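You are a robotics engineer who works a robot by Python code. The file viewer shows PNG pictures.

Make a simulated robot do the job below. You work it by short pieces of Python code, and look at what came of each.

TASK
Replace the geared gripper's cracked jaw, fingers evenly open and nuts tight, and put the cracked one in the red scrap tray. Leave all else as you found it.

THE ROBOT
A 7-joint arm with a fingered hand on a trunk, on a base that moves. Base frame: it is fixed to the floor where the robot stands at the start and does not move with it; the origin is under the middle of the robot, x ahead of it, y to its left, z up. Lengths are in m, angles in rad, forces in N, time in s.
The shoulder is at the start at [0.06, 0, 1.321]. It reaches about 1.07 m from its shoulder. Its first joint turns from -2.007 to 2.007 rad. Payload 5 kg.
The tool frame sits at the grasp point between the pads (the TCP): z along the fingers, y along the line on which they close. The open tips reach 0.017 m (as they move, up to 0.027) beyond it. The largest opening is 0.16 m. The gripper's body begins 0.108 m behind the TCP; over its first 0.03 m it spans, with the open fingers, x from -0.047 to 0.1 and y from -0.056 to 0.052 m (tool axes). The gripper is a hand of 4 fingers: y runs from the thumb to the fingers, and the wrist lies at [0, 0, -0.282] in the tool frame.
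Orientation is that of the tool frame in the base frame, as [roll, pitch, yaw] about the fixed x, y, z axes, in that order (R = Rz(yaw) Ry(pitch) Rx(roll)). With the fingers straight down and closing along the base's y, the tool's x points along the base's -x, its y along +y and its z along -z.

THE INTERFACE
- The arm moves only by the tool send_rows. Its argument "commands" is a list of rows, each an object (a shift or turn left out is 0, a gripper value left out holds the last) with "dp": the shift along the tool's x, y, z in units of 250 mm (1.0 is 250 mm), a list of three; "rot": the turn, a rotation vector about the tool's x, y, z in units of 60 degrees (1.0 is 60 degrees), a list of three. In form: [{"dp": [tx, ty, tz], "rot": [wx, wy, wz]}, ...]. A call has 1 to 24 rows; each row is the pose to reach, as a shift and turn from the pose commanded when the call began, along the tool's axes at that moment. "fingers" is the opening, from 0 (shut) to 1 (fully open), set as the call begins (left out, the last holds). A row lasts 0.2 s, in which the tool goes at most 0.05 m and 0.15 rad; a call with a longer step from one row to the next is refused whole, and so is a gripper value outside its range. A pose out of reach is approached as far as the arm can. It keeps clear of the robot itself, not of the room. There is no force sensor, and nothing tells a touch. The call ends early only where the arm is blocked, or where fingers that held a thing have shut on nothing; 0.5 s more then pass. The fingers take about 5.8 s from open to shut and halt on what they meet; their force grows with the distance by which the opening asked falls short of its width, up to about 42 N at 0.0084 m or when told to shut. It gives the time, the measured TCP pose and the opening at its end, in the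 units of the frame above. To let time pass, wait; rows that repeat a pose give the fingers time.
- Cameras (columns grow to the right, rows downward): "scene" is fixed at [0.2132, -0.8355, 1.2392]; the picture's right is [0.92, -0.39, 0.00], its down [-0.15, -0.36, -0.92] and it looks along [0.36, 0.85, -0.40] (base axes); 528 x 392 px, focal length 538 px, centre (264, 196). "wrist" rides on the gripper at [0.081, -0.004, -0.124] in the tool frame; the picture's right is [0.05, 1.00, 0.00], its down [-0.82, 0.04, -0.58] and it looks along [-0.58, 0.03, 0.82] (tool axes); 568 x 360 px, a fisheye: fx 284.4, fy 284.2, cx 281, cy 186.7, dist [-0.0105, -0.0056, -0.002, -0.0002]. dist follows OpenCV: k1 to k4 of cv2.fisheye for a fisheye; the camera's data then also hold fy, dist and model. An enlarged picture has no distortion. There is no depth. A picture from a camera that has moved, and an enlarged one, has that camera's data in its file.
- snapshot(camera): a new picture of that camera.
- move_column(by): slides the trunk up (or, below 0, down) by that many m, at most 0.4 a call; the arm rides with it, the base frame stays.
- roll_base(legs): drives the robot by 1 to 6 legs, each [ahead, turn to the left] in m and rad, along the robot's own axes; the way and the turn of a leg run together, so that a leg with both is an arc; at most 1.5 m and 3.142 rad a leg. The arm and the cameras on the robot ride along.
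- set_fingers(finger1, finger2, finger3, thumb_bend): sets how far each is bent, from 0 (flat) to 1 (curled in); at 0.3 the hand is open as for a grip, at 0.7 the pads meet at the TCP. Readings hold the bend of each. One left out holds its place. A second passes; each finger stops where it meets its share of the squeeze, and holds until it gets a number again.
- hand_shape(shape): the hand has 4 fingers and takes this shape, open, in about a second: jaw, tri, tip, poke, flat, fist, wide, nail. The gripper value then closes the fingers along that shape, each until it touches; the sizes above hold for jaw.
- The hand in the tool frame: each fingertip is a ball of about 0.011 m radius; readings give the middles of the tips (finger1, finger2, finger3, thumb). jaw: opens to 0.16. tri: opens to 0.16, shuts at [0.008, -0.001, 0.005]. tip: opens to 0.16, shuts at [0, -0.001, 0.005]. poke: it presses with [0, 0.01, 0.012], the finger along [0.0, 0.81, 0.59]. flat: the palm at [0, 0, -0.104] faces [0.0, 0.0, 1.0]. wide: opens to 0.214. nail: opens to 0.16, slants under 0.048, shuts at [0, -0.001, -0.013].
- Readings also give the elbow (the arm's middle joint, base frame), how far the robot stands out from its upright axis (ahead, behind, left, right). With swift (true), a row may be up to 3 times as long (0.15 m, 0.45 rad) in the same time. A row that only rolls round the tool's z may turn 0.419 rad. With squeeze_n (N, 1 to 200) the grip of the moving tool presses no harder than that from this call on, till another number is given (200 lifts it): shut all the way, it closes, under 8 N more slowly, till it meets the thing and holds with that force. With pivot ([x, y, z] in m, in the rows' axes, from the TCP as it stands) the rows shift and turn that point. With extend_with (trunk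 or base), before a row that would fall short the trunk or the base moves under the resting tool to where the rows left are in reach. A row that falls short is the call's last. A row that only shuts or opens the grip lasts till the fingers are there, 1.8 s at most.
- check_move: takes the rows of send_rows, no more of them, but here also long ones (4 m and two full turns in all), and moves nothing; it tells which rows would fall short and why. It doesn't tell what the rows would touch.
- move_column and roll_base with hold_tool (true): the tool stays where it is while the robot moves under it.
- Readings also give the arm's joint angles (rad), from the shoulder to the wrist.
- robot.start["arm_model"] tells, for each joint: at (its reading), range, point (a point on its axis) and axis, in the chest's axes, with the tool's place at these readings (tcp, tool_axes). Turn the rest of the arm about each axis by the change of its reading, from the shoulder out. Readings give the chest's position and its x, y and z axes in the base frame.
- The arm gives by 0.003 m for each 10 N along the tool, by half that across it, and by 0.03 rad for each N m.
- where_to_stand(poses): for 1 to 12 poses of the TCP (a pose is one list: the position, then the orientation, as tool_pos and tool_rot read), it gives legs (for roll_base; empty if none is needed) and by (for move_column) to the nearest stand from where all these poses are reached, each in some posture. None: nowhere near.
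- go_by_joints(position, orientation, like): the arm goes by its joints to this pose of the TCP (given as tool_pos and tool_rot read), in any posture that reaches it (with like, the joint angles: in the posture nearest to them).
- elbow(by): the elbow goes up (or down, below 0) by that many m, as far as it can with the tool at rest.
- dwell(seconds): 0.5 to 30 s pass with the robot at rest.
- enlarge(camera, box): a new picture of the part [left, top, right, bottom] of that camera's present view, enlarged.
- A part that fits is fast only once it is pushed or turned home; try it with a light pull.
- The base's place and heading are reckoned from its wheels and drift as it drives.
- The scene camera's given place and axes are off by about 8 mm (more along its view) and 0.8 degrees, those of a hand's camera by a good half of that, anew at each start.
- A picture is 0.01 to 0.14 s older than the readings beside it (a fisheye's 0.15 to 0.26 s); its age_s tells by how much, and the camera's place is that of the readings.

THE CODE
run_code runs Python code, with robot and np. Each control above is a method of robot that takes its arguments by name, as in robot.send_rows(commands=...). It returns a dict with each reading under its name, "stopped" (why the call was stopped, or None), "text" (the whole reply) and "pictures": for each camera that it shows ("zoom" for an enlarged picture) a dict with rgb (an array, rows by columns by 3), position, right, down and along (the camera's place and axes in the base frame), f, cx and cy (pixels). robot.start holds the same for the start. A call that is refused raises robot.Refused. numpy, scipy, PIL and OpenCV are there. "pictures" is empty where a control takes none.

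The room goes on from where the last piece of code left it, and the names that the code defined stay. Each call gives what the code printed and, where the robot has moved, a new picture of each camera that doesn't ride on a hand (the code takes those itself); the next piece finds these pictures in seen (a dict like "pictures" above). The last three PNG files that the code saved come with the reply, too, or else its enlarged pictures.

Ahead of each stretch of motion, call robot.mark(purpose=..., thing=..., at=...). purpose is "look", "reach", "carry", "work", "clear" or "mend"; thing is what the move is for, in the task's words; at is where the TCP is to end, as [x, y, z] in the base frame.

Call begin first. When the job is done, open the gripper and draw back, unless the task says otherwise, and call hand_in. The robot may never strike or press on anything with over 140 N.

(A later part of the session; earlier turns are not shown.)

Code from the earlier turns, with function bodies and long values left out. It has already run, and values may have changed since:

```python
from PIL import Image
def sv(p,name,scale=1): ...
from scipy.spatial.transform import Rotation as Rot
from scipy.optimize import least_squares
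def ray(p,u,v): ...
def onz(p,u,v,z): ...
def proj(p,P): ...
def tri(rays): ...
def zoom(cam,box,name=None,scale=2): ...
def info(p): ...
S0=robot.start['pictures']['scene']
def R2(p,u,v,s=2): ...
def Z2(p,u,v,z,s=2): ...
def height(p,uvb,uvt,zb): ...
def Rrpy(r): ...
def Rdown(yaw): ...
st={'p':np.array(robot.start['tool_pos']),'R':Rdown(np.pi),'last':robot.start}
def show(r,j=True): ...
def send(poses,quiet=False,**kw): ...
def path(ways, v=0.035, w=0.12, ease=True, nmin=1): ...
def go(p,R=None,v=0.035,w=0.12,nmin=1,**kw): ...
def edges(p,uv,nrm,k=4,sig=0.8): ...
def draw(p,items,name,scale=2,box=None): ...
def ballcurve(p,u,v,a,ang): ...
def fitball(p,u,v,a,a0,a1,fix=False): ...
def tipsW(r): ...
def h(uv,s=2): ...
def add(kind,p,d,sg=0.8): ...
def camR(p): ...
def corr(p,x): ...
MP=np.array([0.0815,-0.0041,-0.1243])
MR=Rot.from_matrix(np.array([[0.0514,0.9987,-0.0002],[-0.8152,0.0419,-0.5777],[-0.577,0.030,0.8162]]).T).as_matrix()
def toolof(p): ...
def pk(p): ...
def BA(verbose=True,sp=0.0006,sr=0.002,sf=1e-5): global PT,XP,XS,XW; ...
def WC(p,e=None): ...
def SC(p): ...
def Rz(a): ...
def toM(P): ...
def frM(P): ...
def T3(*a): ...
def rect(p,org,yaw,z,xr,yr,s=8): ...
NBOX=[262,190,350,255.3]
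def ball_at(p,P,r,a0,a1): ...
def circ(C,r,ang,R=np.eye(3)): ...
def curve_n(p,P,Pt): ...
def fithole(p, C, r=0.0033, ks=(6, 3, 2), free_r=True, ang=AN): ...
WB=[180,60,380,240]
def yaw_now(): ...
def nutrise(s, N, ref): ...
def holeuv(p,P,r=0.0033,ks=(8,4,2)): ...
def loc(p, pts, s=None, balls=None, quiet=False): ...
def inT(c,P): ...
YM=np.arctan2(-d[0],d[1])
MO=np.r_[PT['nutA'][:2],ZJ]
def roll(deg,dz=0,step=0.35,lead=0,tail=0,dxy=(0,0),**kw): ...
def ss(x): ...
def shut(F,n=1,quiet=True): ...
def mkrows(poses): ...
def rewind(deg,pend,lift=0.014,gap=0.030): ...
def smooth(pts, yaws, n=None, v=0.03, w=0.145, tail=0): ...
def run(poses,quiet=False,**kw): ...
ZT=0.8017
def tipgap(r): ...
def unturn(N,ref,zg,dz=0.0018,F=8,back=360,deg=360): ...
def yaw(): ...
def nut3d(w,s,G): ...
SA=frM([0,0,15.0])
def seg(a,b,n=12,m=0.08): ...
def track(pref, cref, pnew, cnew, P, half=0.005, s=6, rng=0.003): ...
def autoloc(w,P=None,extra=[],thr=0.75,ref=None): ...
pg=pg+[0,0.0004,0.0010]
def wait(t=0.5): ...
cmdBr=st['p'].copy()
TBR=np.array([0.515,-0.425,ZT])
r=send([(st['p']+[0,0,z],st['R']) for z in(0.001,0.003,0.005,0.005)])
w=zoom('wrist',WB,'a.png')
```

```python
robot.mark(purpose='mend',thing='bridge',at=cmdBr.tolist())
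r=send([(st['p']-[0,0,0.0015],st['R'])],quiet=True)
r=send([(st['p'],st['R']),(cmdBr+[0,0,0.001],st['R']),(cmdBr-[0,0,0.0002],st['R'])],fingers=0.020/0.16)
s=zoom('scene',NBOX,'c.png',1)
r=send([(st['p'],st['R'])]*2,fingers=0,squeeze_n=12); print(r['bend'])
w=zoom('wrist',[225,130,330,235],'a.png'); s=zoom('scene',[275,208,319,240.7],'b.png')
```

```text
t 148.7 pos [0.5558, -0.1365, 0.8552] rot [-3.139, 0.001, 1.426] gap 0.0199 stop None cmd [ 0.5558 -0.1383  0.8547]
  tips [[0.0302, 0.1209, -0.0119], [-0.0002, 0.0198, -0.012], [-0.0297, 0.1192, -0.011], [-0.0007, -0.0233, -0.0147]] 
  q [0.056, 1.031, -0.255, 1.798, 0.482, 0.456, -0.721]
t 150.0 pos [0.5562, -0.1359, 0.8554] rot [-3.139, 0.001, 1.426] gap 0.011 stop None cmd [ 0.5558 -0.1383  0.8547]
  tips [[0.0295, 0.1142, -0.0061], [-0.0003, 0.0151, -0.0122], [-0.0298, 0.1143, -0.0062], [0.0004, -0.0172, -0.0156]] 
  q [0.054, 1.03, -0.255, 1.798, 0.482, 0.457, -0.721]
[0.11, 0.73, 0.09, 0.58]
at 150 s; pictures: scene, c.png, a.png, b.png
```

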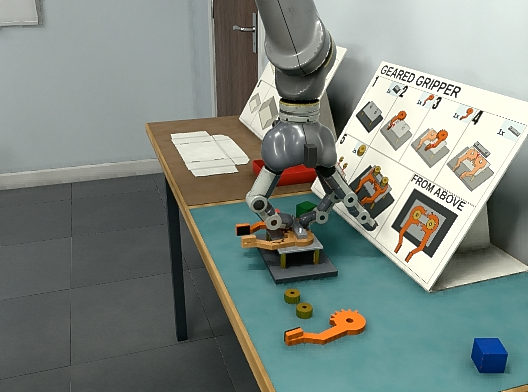

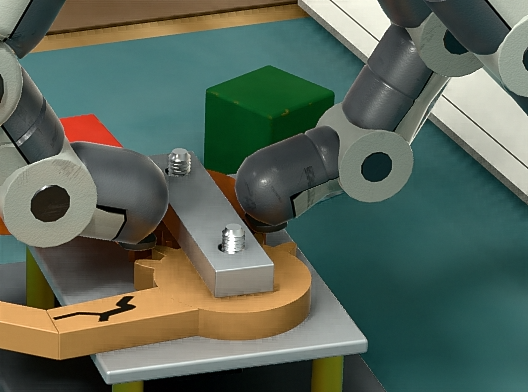

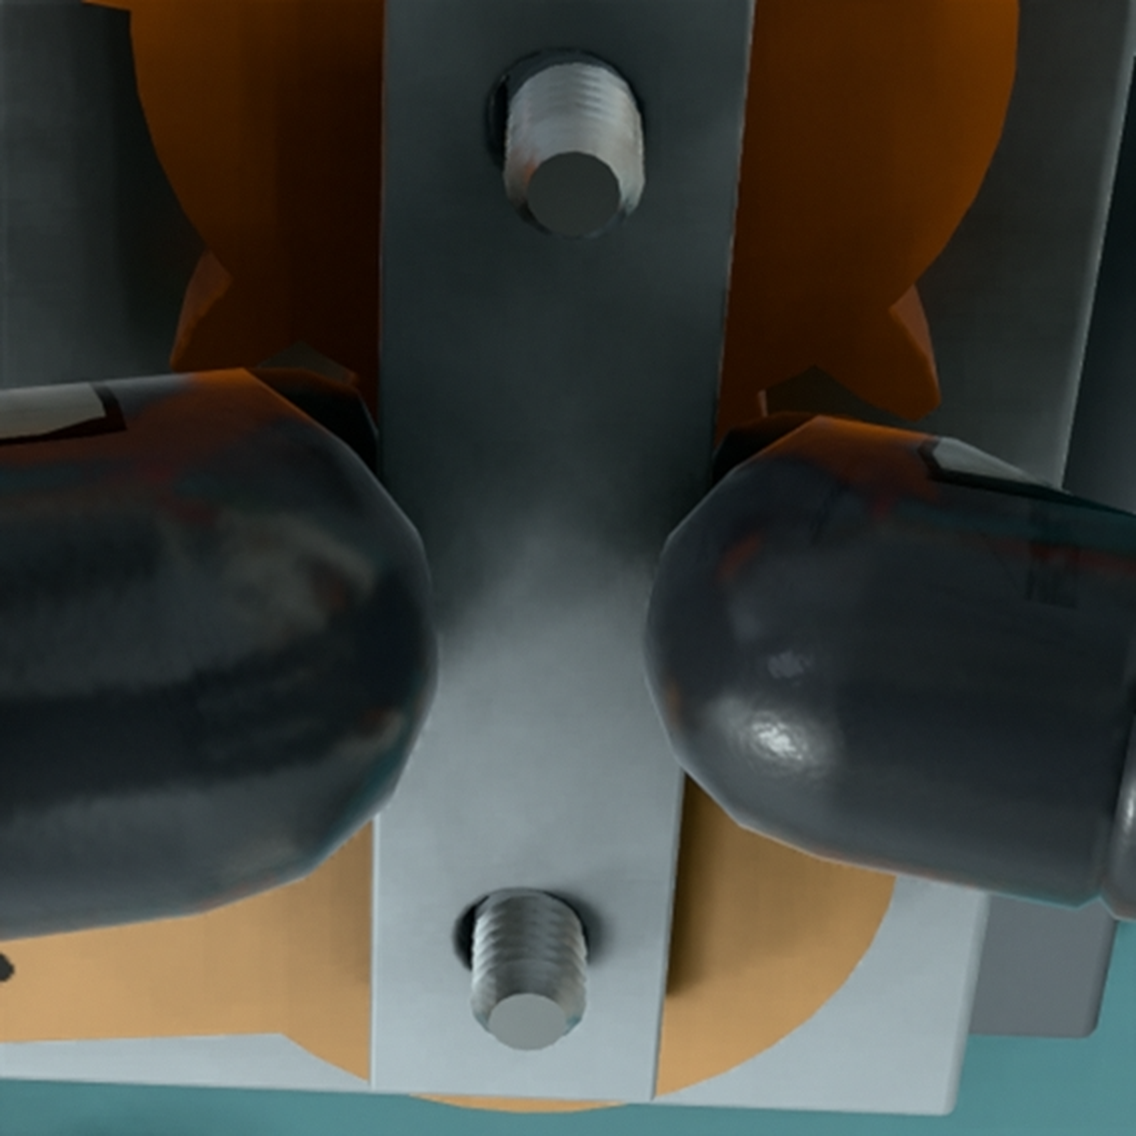

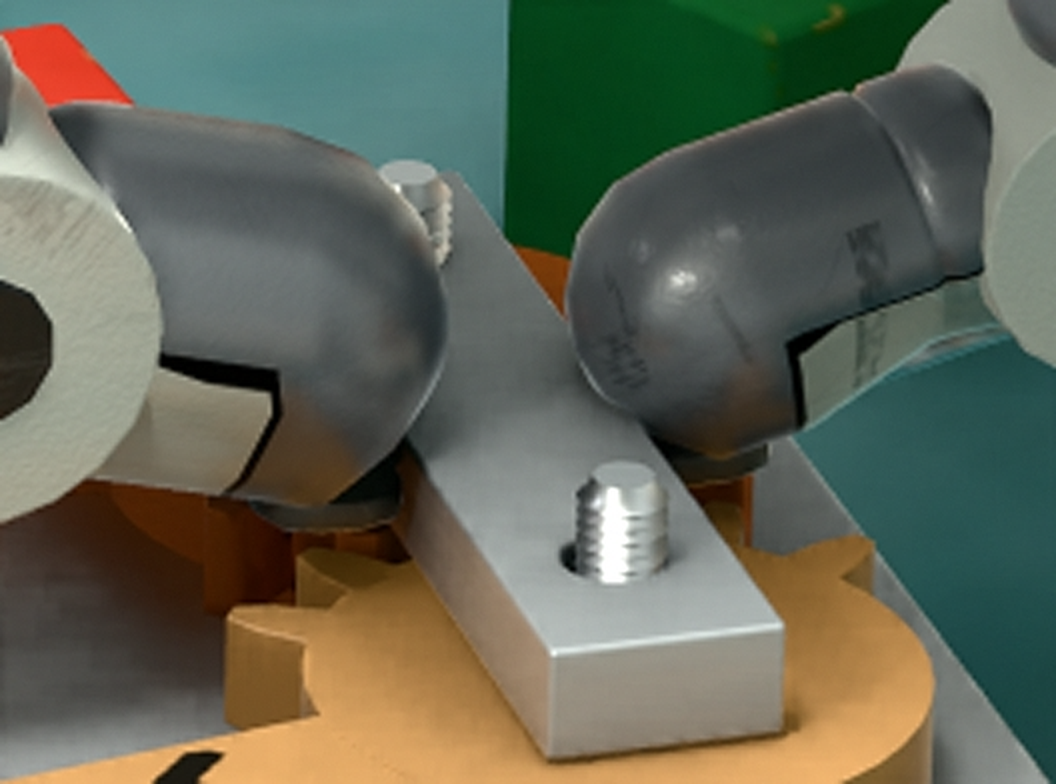

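```python
robot.mark(purpose='carry',thing='bridge',at=(TBR+[0,0,0.001]).tolist())
ex=Rz(YM)@np.array([1.,0,0]); ey=Rz(YM)@np.array([0,1.,0])
wBr3=zoom('wrist',WB)
r=send([(st['p']+ex*0.0006+[0,0,z],st['R']) for z in(0.001,0.003,0.005,0.005)]); print(r['bend'])
w=zoom('wrist',WB,'a.png'); s=zoom('scene',NBOX,'b.png')
```

```text
t 151.3 pos [0.5568, -0.1361, 0.8611] rot [-3.139, 0.001, 1.426] gap 0.008 stop None cmd [ 0.5563 -0.1384  0.8597]
  tips [[0.0296, 0.1033, 0.0006], [-0.0001, 0.0147, -0.0109], [-0.0293, 0.1083, -0.0018], [0.0006, -0.0171, -0.0142]] 
  q [0.052, 1.019, -0.26, 1.803, 0.476, 0.464, -0.719]
[0.2, 0.73, 0.14, 0.59]
at 151 s; pictures: scene, a.png, b.png
```

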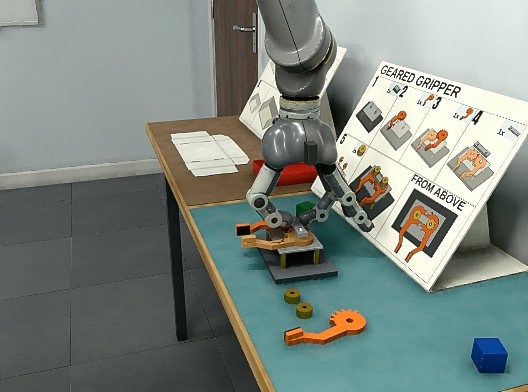

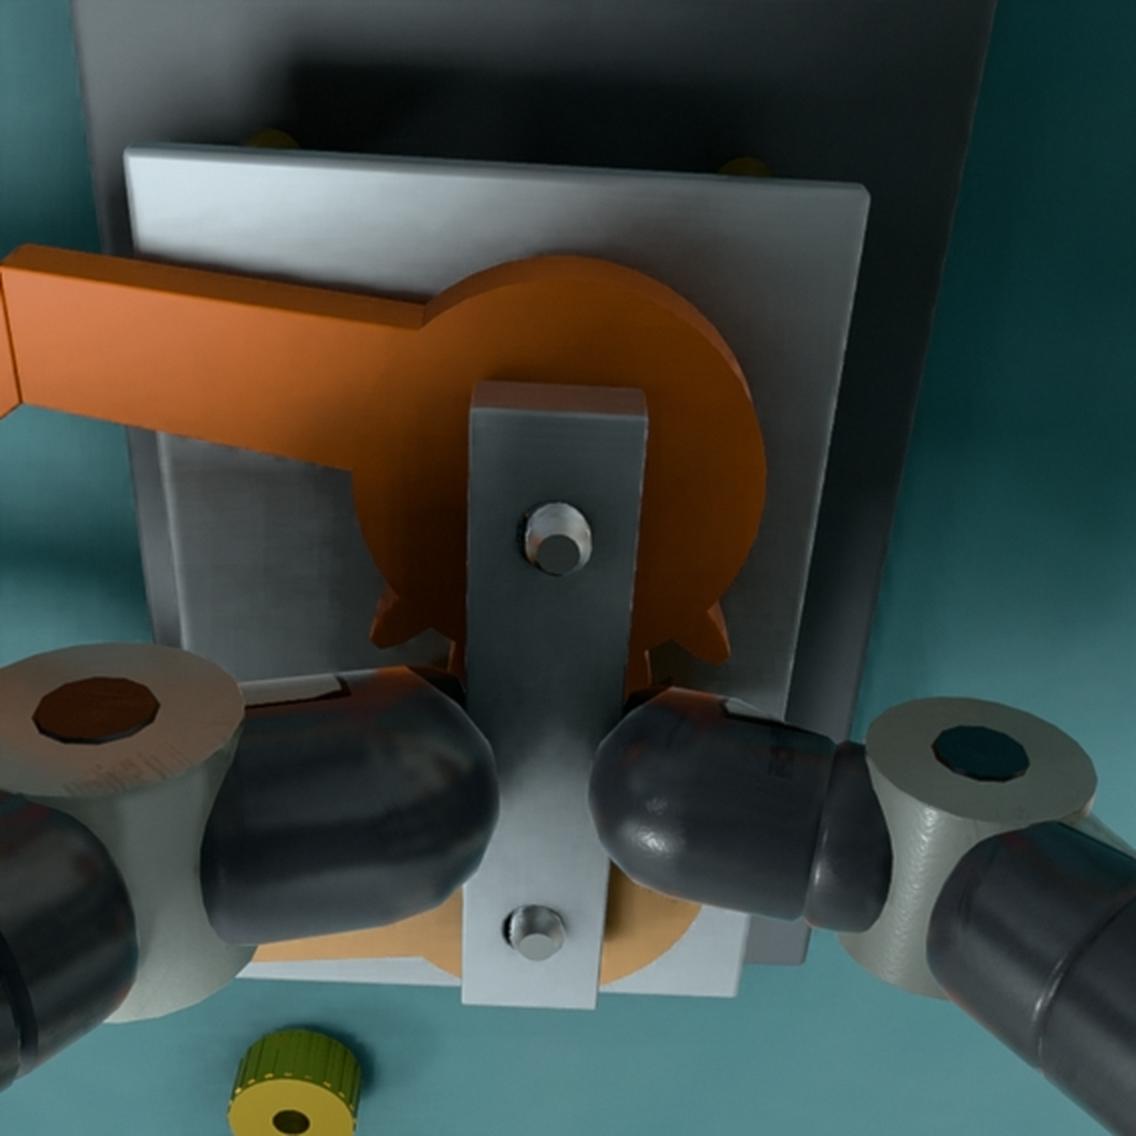

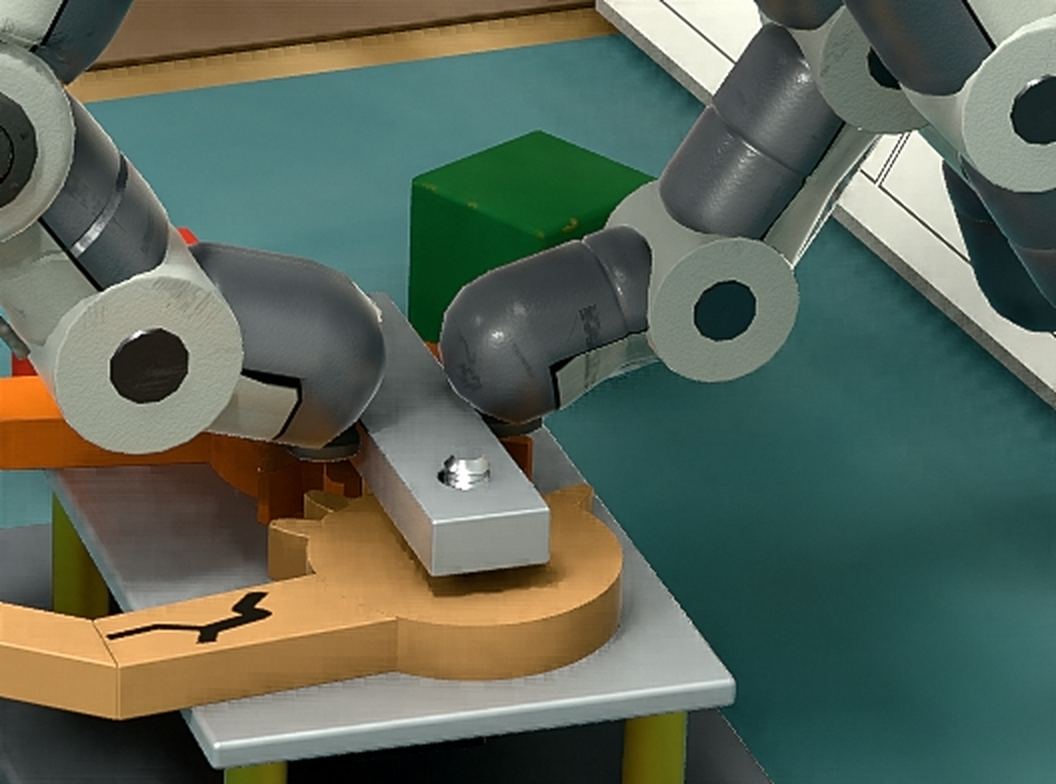

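```python
r=send([(st['p']+ex*0.0007+[0,0,z],st['R']) for z in(0.001,0.003,0.006,0.009,0.012,0.015,0.018,0.020,0.020)]); print(r['bend'])
w=zoom('wrist',WB,'a.png'); s=zoom('scene',NBOX,'b.png')
```

```text
t 153.2 pos [0.5569, -0.1376, 0.88] rot [-3.139, 0.001, 1.426] gap 0.0081 stop None cmd [ 0.557  -0.1385  0.8797]
  tips [[0.0303, 0.0942, 0.0042], [0.0001, 0.0147, -0.0117], [-0.03, 0.0968, 0.004], [0.0006, -0.0171, -0.0142]] 
  q [0.04, 0.976, -0.278, 1.822, 0.454, 0.496, -0.716]
[0.27, 0.73, 0.24, 0.59]
at 153 s; pictures: scene, a.png, b.png
```

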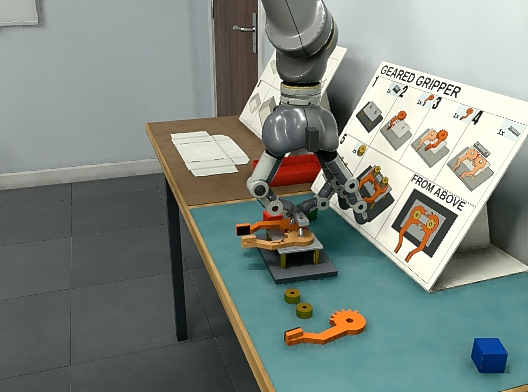

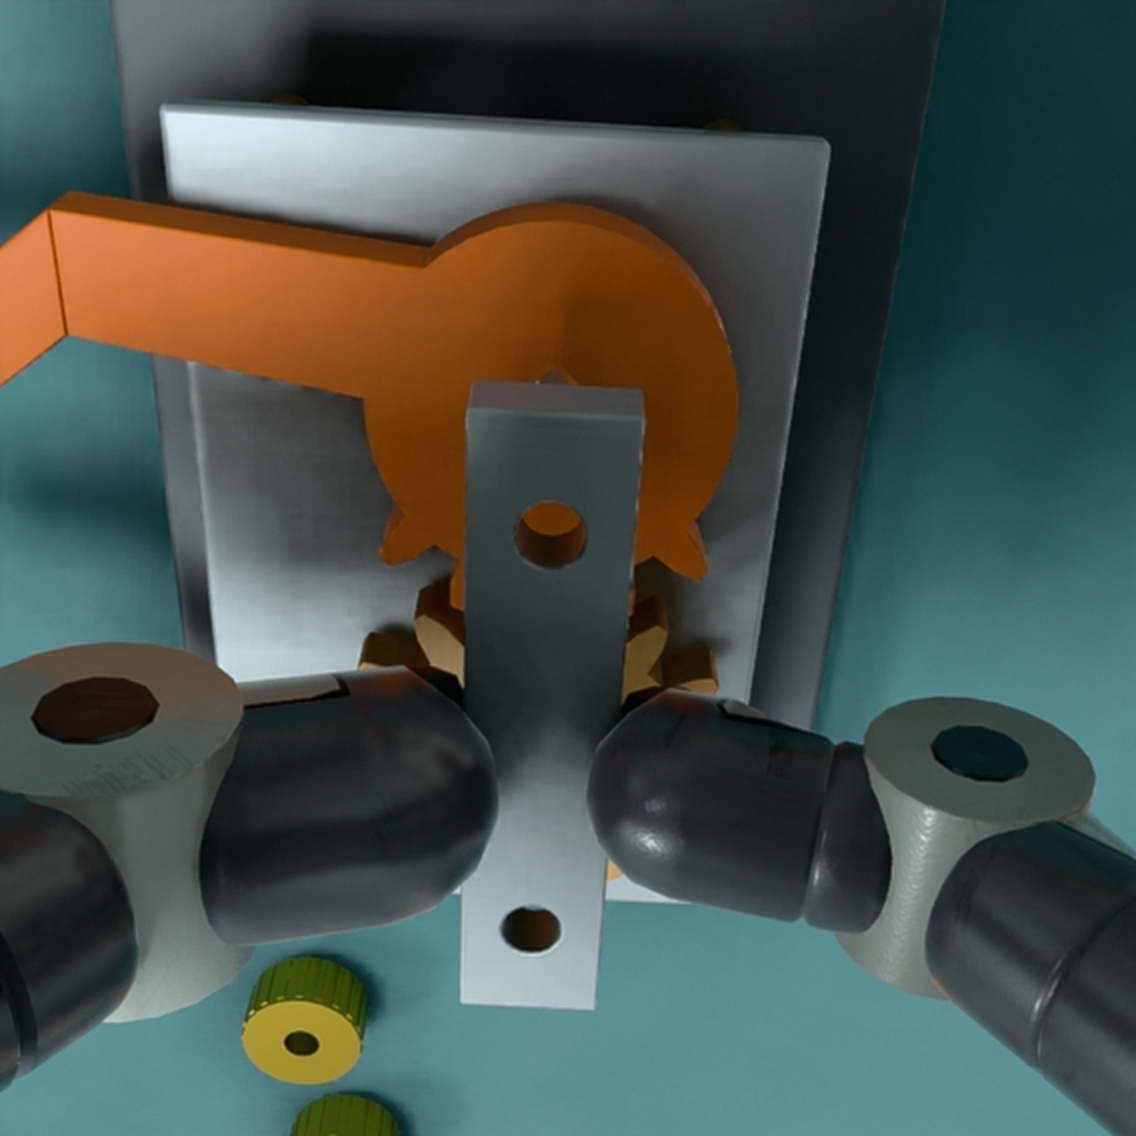

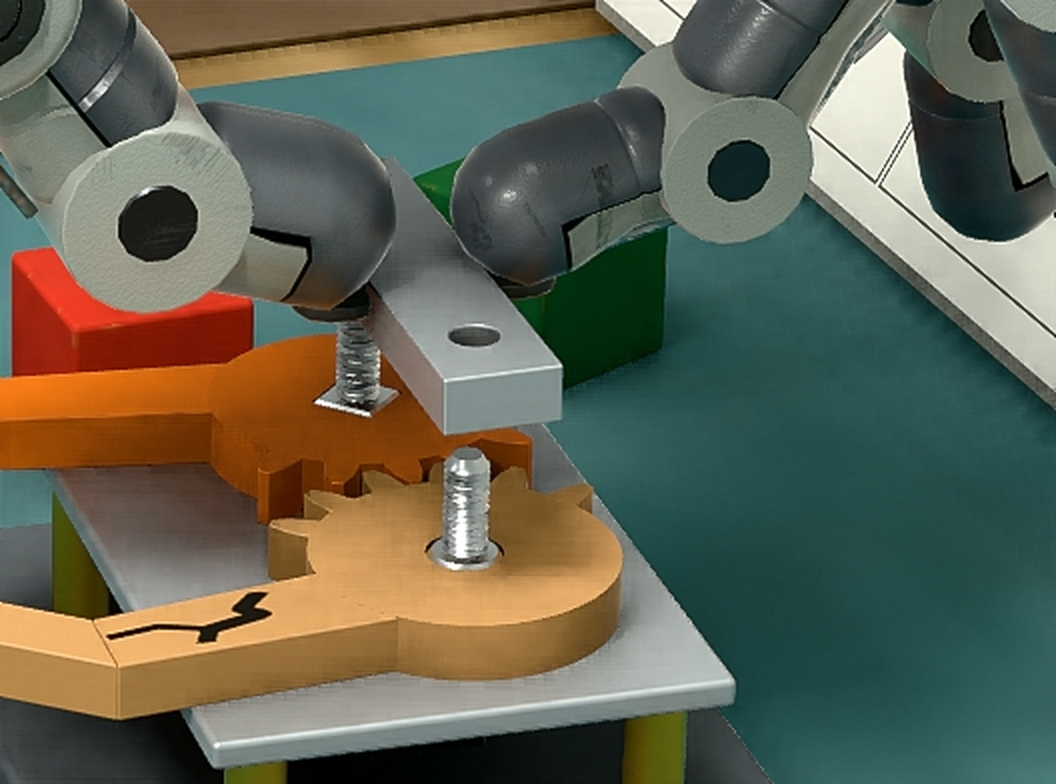

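```python
wBr4,sBr4=w,s
TBR=np.array([0.445,-0.400,ZT])
robot.mark(purpose='carry',thing='bridge',at=(TBR+[0,0,0.003]).tolist())
p0=st['p']
poses=smooth([p0+[0,-0.01,0.03],TBR+[0.01,0.02,0.12],TBR+[0,0,0.07],TBR+[0,0,0.020]],(0,0,1),v=0.028,tail=1); print(len(poses),np.array([p for p,R in poses])[::2].round(3))
r=run(poses); print(r['bend'])
BBOX=[250,310,420,392]
w=zoom('wrist',WB,'a.png',1); s=zoom('scene',BBOX,'b.png')
```

```text
22 [[ 0.557 -0.139  0.881]
 [ 0.554 -0.149  0.889]
 [ 0.54  -0.184  0.898]
 [ 0.52  -0.23   0.902]
 [ 0.499 -0.279  0.901]
 [ 0.479 -0.324  0.895]
 [ 0.463 -0.359  0.884]
 [ 0.453 -0.383  0.868]
 [ 0.447 -0.396  0.848]
 [ 0.445 -0.4    0.829]
 [ 0.445 -0.4    0.822]]
t 158.1 pos [0.4449, -0.3979, 0.8218] rot [3.139, -0.001, 1.424] gap 0.0081 stop None cmd [ 0.445  -0.4     0.8217]
  tips [[0.0303, 0.0942, 0.0042], [0.0001, 0.0147, -0.0117], [-0.03, 0.0968, 0.004], [0.0006, -0.0171, -0.0142]] 
  q [0.623, 1.147, -0.23, 1.621, 0.396, 0.504, -1.183]
[0.27, 0.73, 0.24, 0.59]
at 158 s; pictures: scene, a.png, b.png
```

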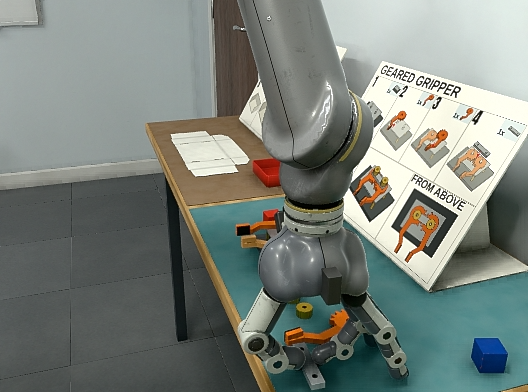

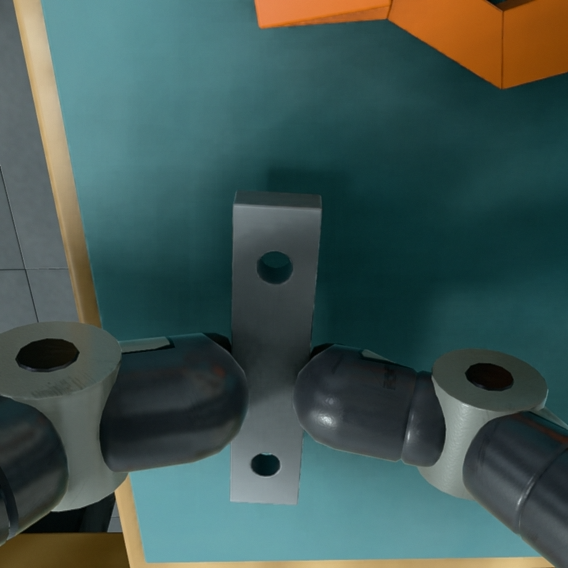

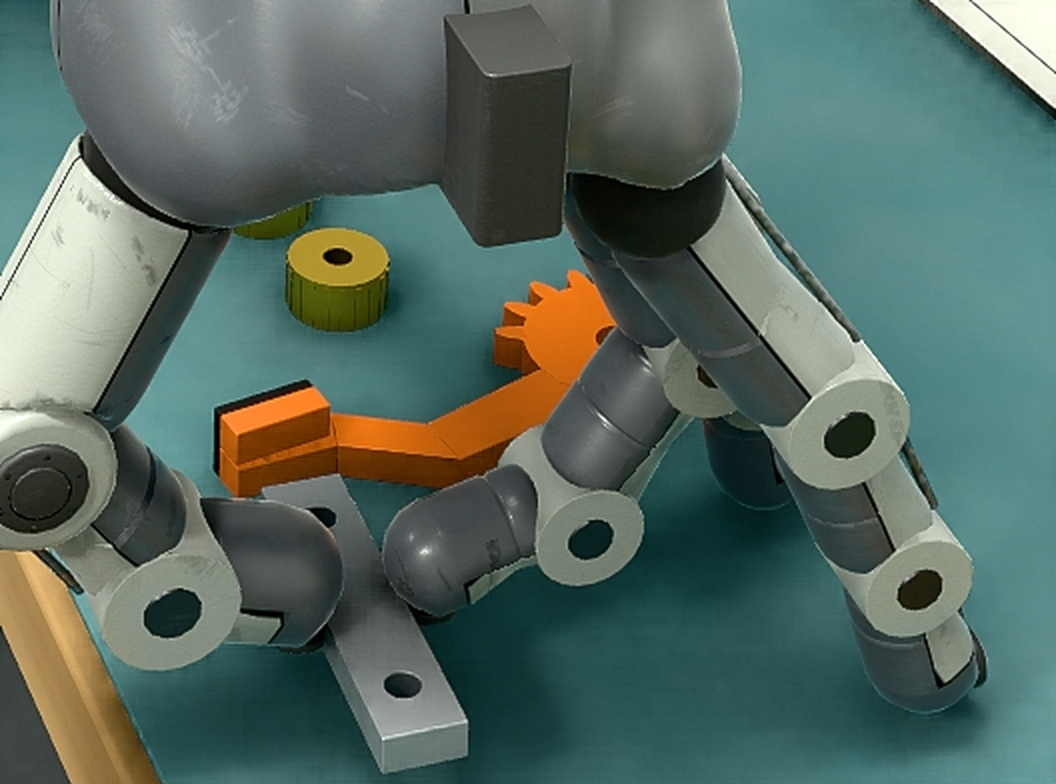

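```python
r=send([(TBR+[0,0,z],st['R']) for z in(0.017,0.014,0.012,0.012)]); print(r['bend'])
s=zoom('scene',BBOX,'b.png')
```

```text
t 158.9 pos [0.4455, -0.3971, 0.8145] rot [3.134, 0.0, 1.424] gap 0.0081 stop None cmd [ 0.445  -0.4     0.8137]
  tips [[0.0305, 0.0953, 0.0044], [0.0001, 0.0147, -0.0117], [-0.0302, 0.0974, 0.0034], [0.0006, -0.0171, -0.0142]] 
  q [0.634, 1.159, -0.22, 1.616, 0.401, 0.485, -1.185]
[0.27, 0.73, 0.24, 0.59]
at 159 s; pictures: scene, b.png
```

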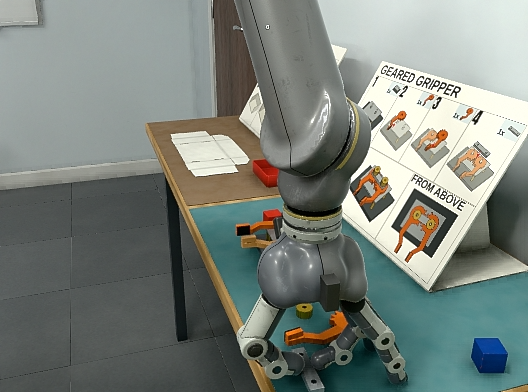

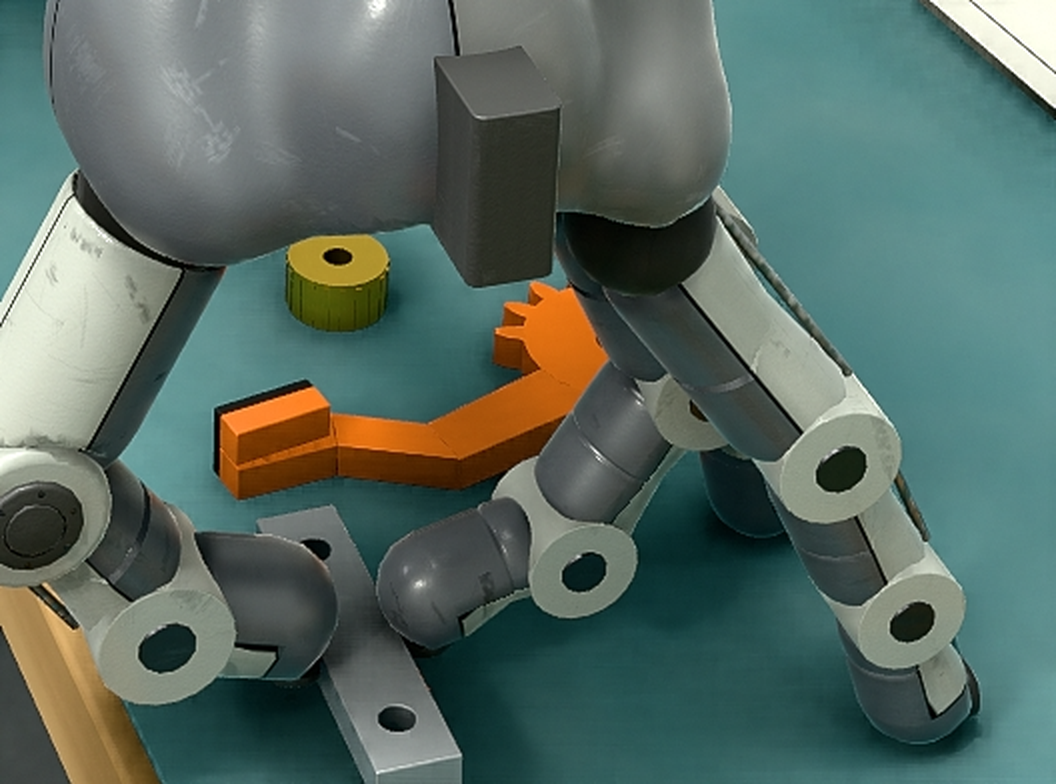

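```python
def TC(p):
    q=dict(p); q['position']=MP; q['right'],q['down'],q['along']=MR.T; return corr(q,XW)
def pnp(cam,obj,uv,t0,R0,sr=1.0):
    obj=np.array(obj,float)/1000; uv=np.array(uv)
    f=lambda x:np.r_[(proj(cam,x[:3]+obj@(Rot.from_rotvec(x[3:]).as_matrix()@R0).T)-uv).ravel()/0.4,x[3:]/sr]
    s=least_squares(f,np.r_[t0,0,0,0],x_scale=[.001]*3+[.01]*3); sd=np.sqrt(np.diag(np.linalg.inv(s.jac.T@s.jac)))
    print('t',(s.x[:3]*1000).round(2),'+-',(sd[:3]*1000).round(2),'rot deg',np.degrees(s.x[3:]).round(2),'+-',np.degrees(sd[3:]).round(2),'res',np.abs(s.fun[:-3]*0.4).max().round(2))
    return s.x[:3],Rot.from_rotvec(s.x[3:]).as_matrix()@R0
RMT=np.array([[0,1,0],[1,0,0],[0,0,-1.]])
tb,Rb=pnp(TC(wBr4),[(0,24,0),(0,-24,0),(-7.9,36,0),(7.9,36,0),(-7.9,-36,0),(7.9,-36,0),(-7.9,36,-7.8),(7.9,36,-7.8)],[h(u) for u in [(550.5,535),(531,929),(468,408),(644,417),(461,1002),(595,1009),(471,379),(641,389)]],[0,0,-0.005],RMT)
zb=tb[2]+0.008
Rt=st['R']@Rot.from_euler('x',-np.radians(5.5)).as_matrix()
pt=TBR+[0,0,zb+0.0008]
print('idle',pt+Rt@[0.03,0.095,0.0044],'knuckle',pt+Rt@[0,-0.04,-0.0165])
```

```text
t [-0.33 -0.55 -4.78] +- [0.15 0.03 0.28] rot deg [-0.28 -0.92 -0.08] +- [0.38 0.23 0.06] res 0.83
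idle [ 0.5433796  -0.38439604  0.81044668] knuckle [ 0.40405909 -0.39386988  0.81831129]
at 159 s; pictures: none, as the robot has not moved
```

```python
Rlev=st['R'].copy()
Rt=Rlev@Rot.from_euler('x',-np.radians(6)).as_matrix()
r=go(TBR+[0,0,zb+0.0006],Rt,v=0.003,w=0.035)
robot.mark(purpose='clear',thing='bridge',at=st['p'].tolist())
r=send([(st['p'],st['R'])],fingers=0.026/0.16)
w=zoom('wrist',WB,'a.png',1); s=zoom('scene',BBOX,'b.png')
p=zoom('scene',[240,125,350,207],'c.png'); stray=p
```

```text
t 160.3 pos [0.4437, -0.3984, 0.8079] rot [3.038, 0.002, 1.424] gap 0.0081 stop None cmd [ 0.445  -0.4     0.8055]
  tips [[0.0305, 0.0953, 0.0044], [0.0001, 0.0147, -0.0117], [-0.0296, 0.0972, 0.0036], [0.0006, -0.0171, -0.0142]] 
  q [0.757, 1.143, -0.093, 1.677, 0.469, 0.323, -1.255]
t 161.7 pos [0.4441, -0.3985, 0.8076] rot [3.042, 0.004, 1.427] gap 0.0258 stop None cmd [ 0.445  -0.4     0.8055]
  tips [[0.0298, 0.1242, -0.0135], [-0.0006, 0.0231, -0.012], [-0.0296, 0.1199, -0.011], [0.0, -0.0257, -0.0136]] 
  q [0.756, 1.143, -0.096, 1.677, 0.469, 0.323, -1.255]
at 162 s; pictures: scene, a.png, b.png, c.png
```

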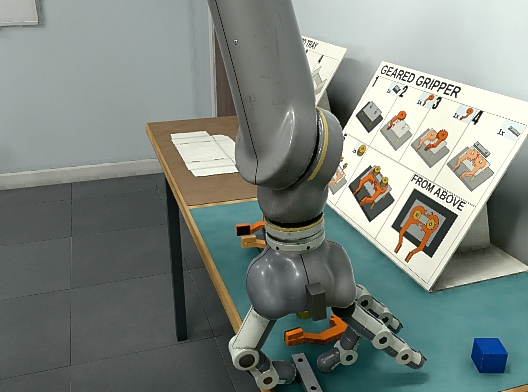

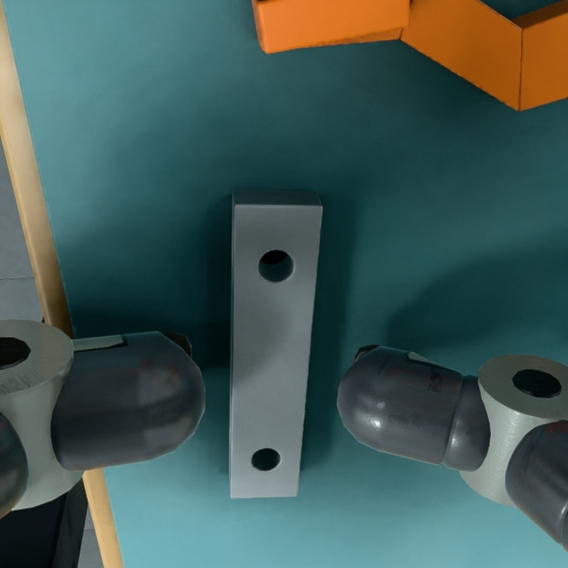

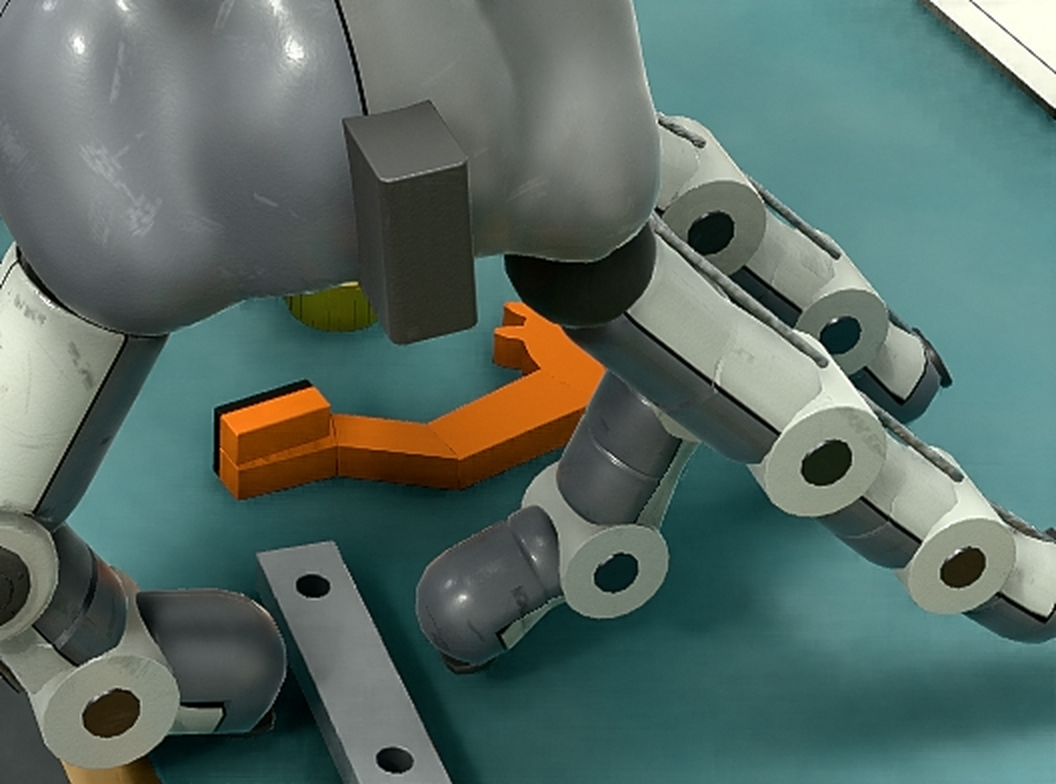

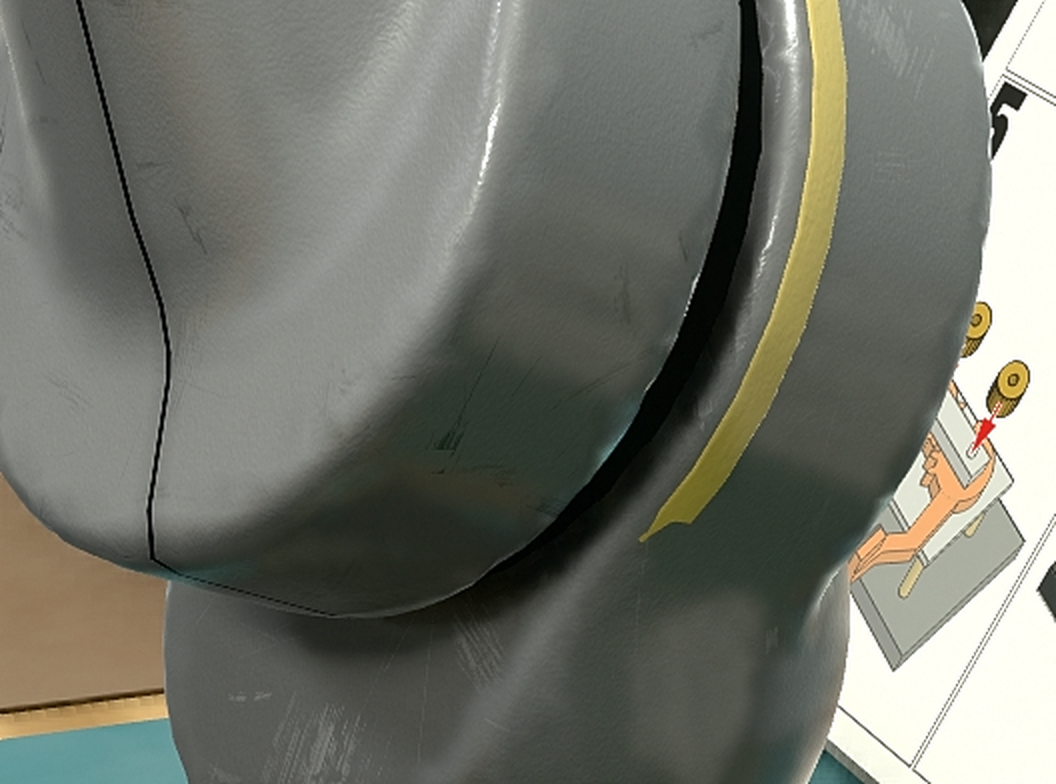

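```python
def smoothR(pts,Rend,f0=0.08,f1=0.92,n=None,v=0.03,w=0.145,tail=0):
    rv=Rot.from_matrix(Rend@st['R'].T).as_rotvec(); a=np.linalg.norm(rv)
    ps=smooth(pts,(a,f0,f1),n=n,v=v,w=w,tail=tail); out=[]
    for p,R in ps:
        x=np.linalg.norm(Rot.from_matrix(R@st['R'].T).as_rotvec()); out.append((p,Rot.from_rotvec(rv*x/max(a,1e-9)).as_matrix()@st['R']))
    return out
JG=np.array([-32.0,-9.85]); JA=np.radians(7.55)
RJ=Rdown(YM+JA)
pJ=frM([JG[0],JG[1],-8.0])-RJ@np.array([0,-0.0006,0])
robot.mark(purpose='reach',thing='cracked jaw',at=pJ.tolist())
OFF=np.array([-0.0004,-0.0012,0.0])
p0=st['p']; pe=pJ+OFF+[0,0,0.013]
poses=smoothR([p0+[0,0,0.07],p0+[0.01,0.03,0.12],pe+[0,-0.02,0.06],pe+[0,0,0.04],pe],RJ,tail=1); print(len(poses))
r=run(poses,fingers=0.024/0.16)
JBOX=[236,195,336,269.2]
w=zoom('wrist',WB,'a.png'); s=zoom('scene',JBOX,'b.png'); stray=zoom('scene',[240,125,350,207],'c.png',1)
```

```text
18
t 165.8 pos [0.5187, -0.1663, 0.8599] rot [-3.141, 0.002, -0.016] gap 0.0242 stop None cmd [ 0.5196 -0.1677  0.8586]
  tips [[0.0305, 0.1239, -0.0147], [-0.0006, 0.0231, -0.012], [-0.0298, 0.1247, -0.0155], [0.0002, -0.0244, -0.0137]] 
  q [-0.099, 1.07, -0.518, 1.89, 0.955, 0.59, 0.216]
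at 166 s; pictures: scene, a.png, b.png, c.png
```

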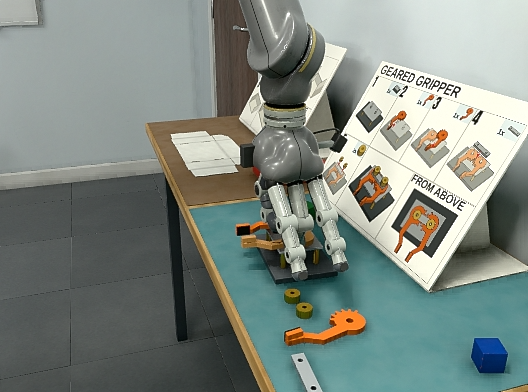

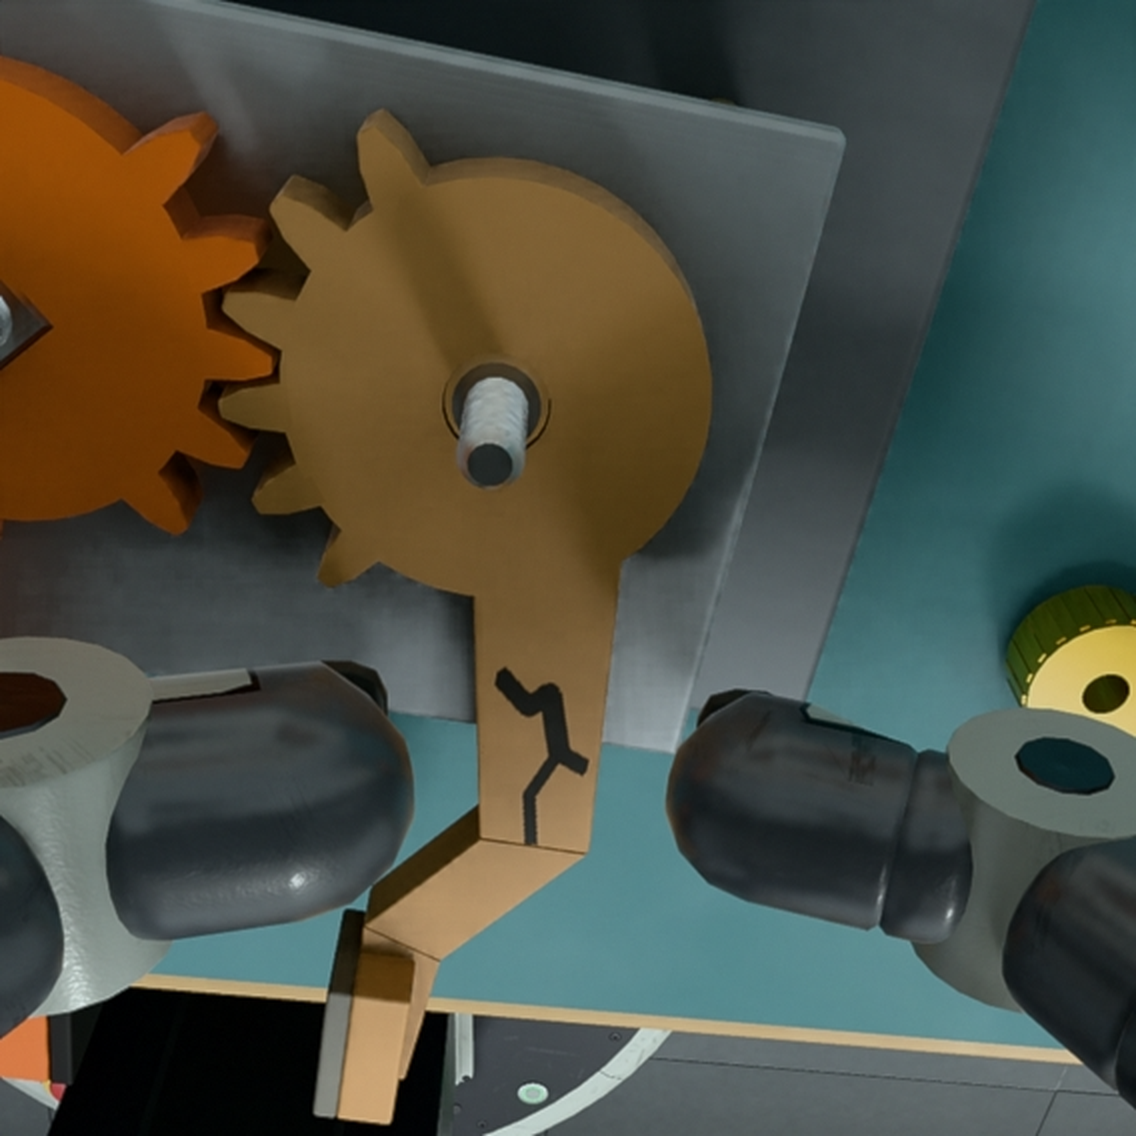

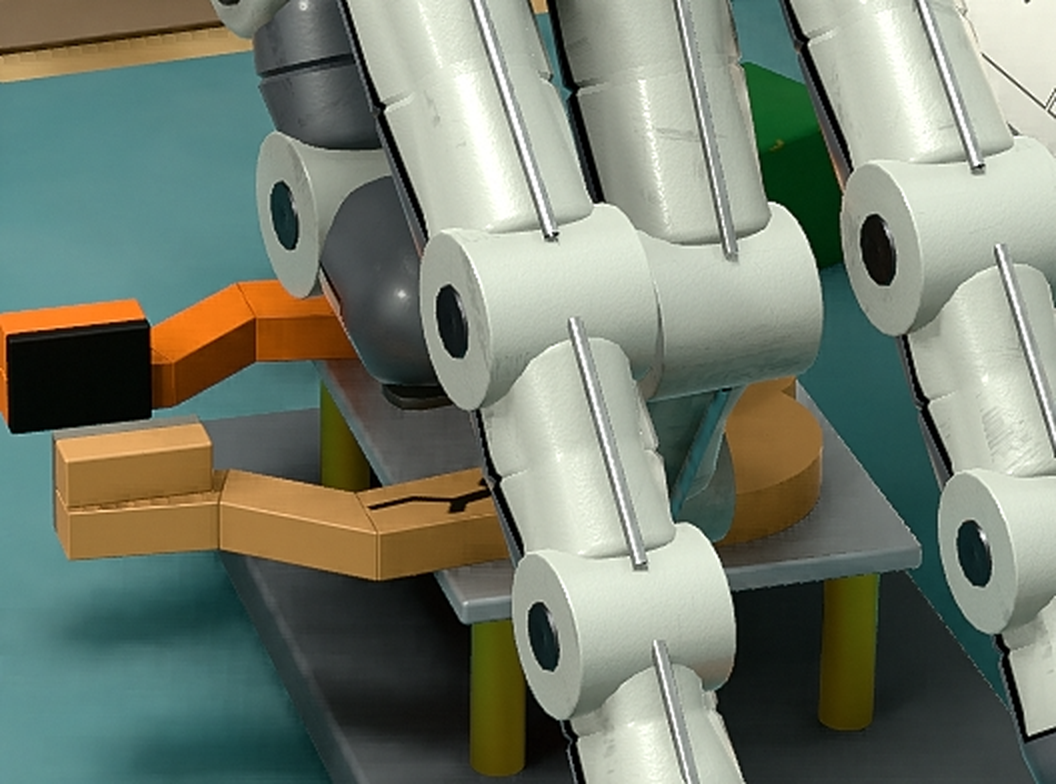

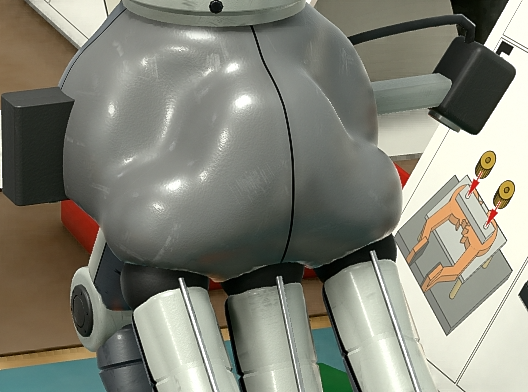

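```python
wJ0=w; GBOX=[170,70,330,200]; wJ0z=zoom('wrist',GBOX,'a.png')
JP={k:PT[k].copy() for k in ['c_root_i','c_root_o','c_elb_i','c_elb_o']}
pts=[(JP['c_root_i'],h((474,597))),(JP['c_root_o'],h((621,566))),(JP['c_elb_i'],h((480,839))),(JP['c_elb_o'],h((588,853))),(SA,h((490,464)))]
c=loc(w,pts); print([(proj(c,P)[0]-uv).round(2) for P,uv in pts]); print('grip pt in tool',inT(c,pJ))
print('hole',toM(fithole(WC(wJ0z),MO,0.0051,ks=(2,1.5))[0]))
cs=SC(S0)
Image.fromarray(S0['rgb'][130:210,235:345]).resize((1100,800),Image.LANCZOS).save('b.png')
```

```text
true tool [ 0.5203 -0.1665  0.8587] minus cmd [0.76 1.24 0.16] rot err [ 0.0001 -0.0025 -0.0023] cost 19.6
[array([ 0.12, -0.61]), array([ 0.22, -0.66]), array([ 0.13, -0.43]), array([-0.36,  0.8 ]), array([-0.08,  0.75])]
grip pt in tool [-0.4   0.05 13.16]
hole [0.00629027 0.16993581 0.        ]
at 166 s; pictures: a.png, b.png
```

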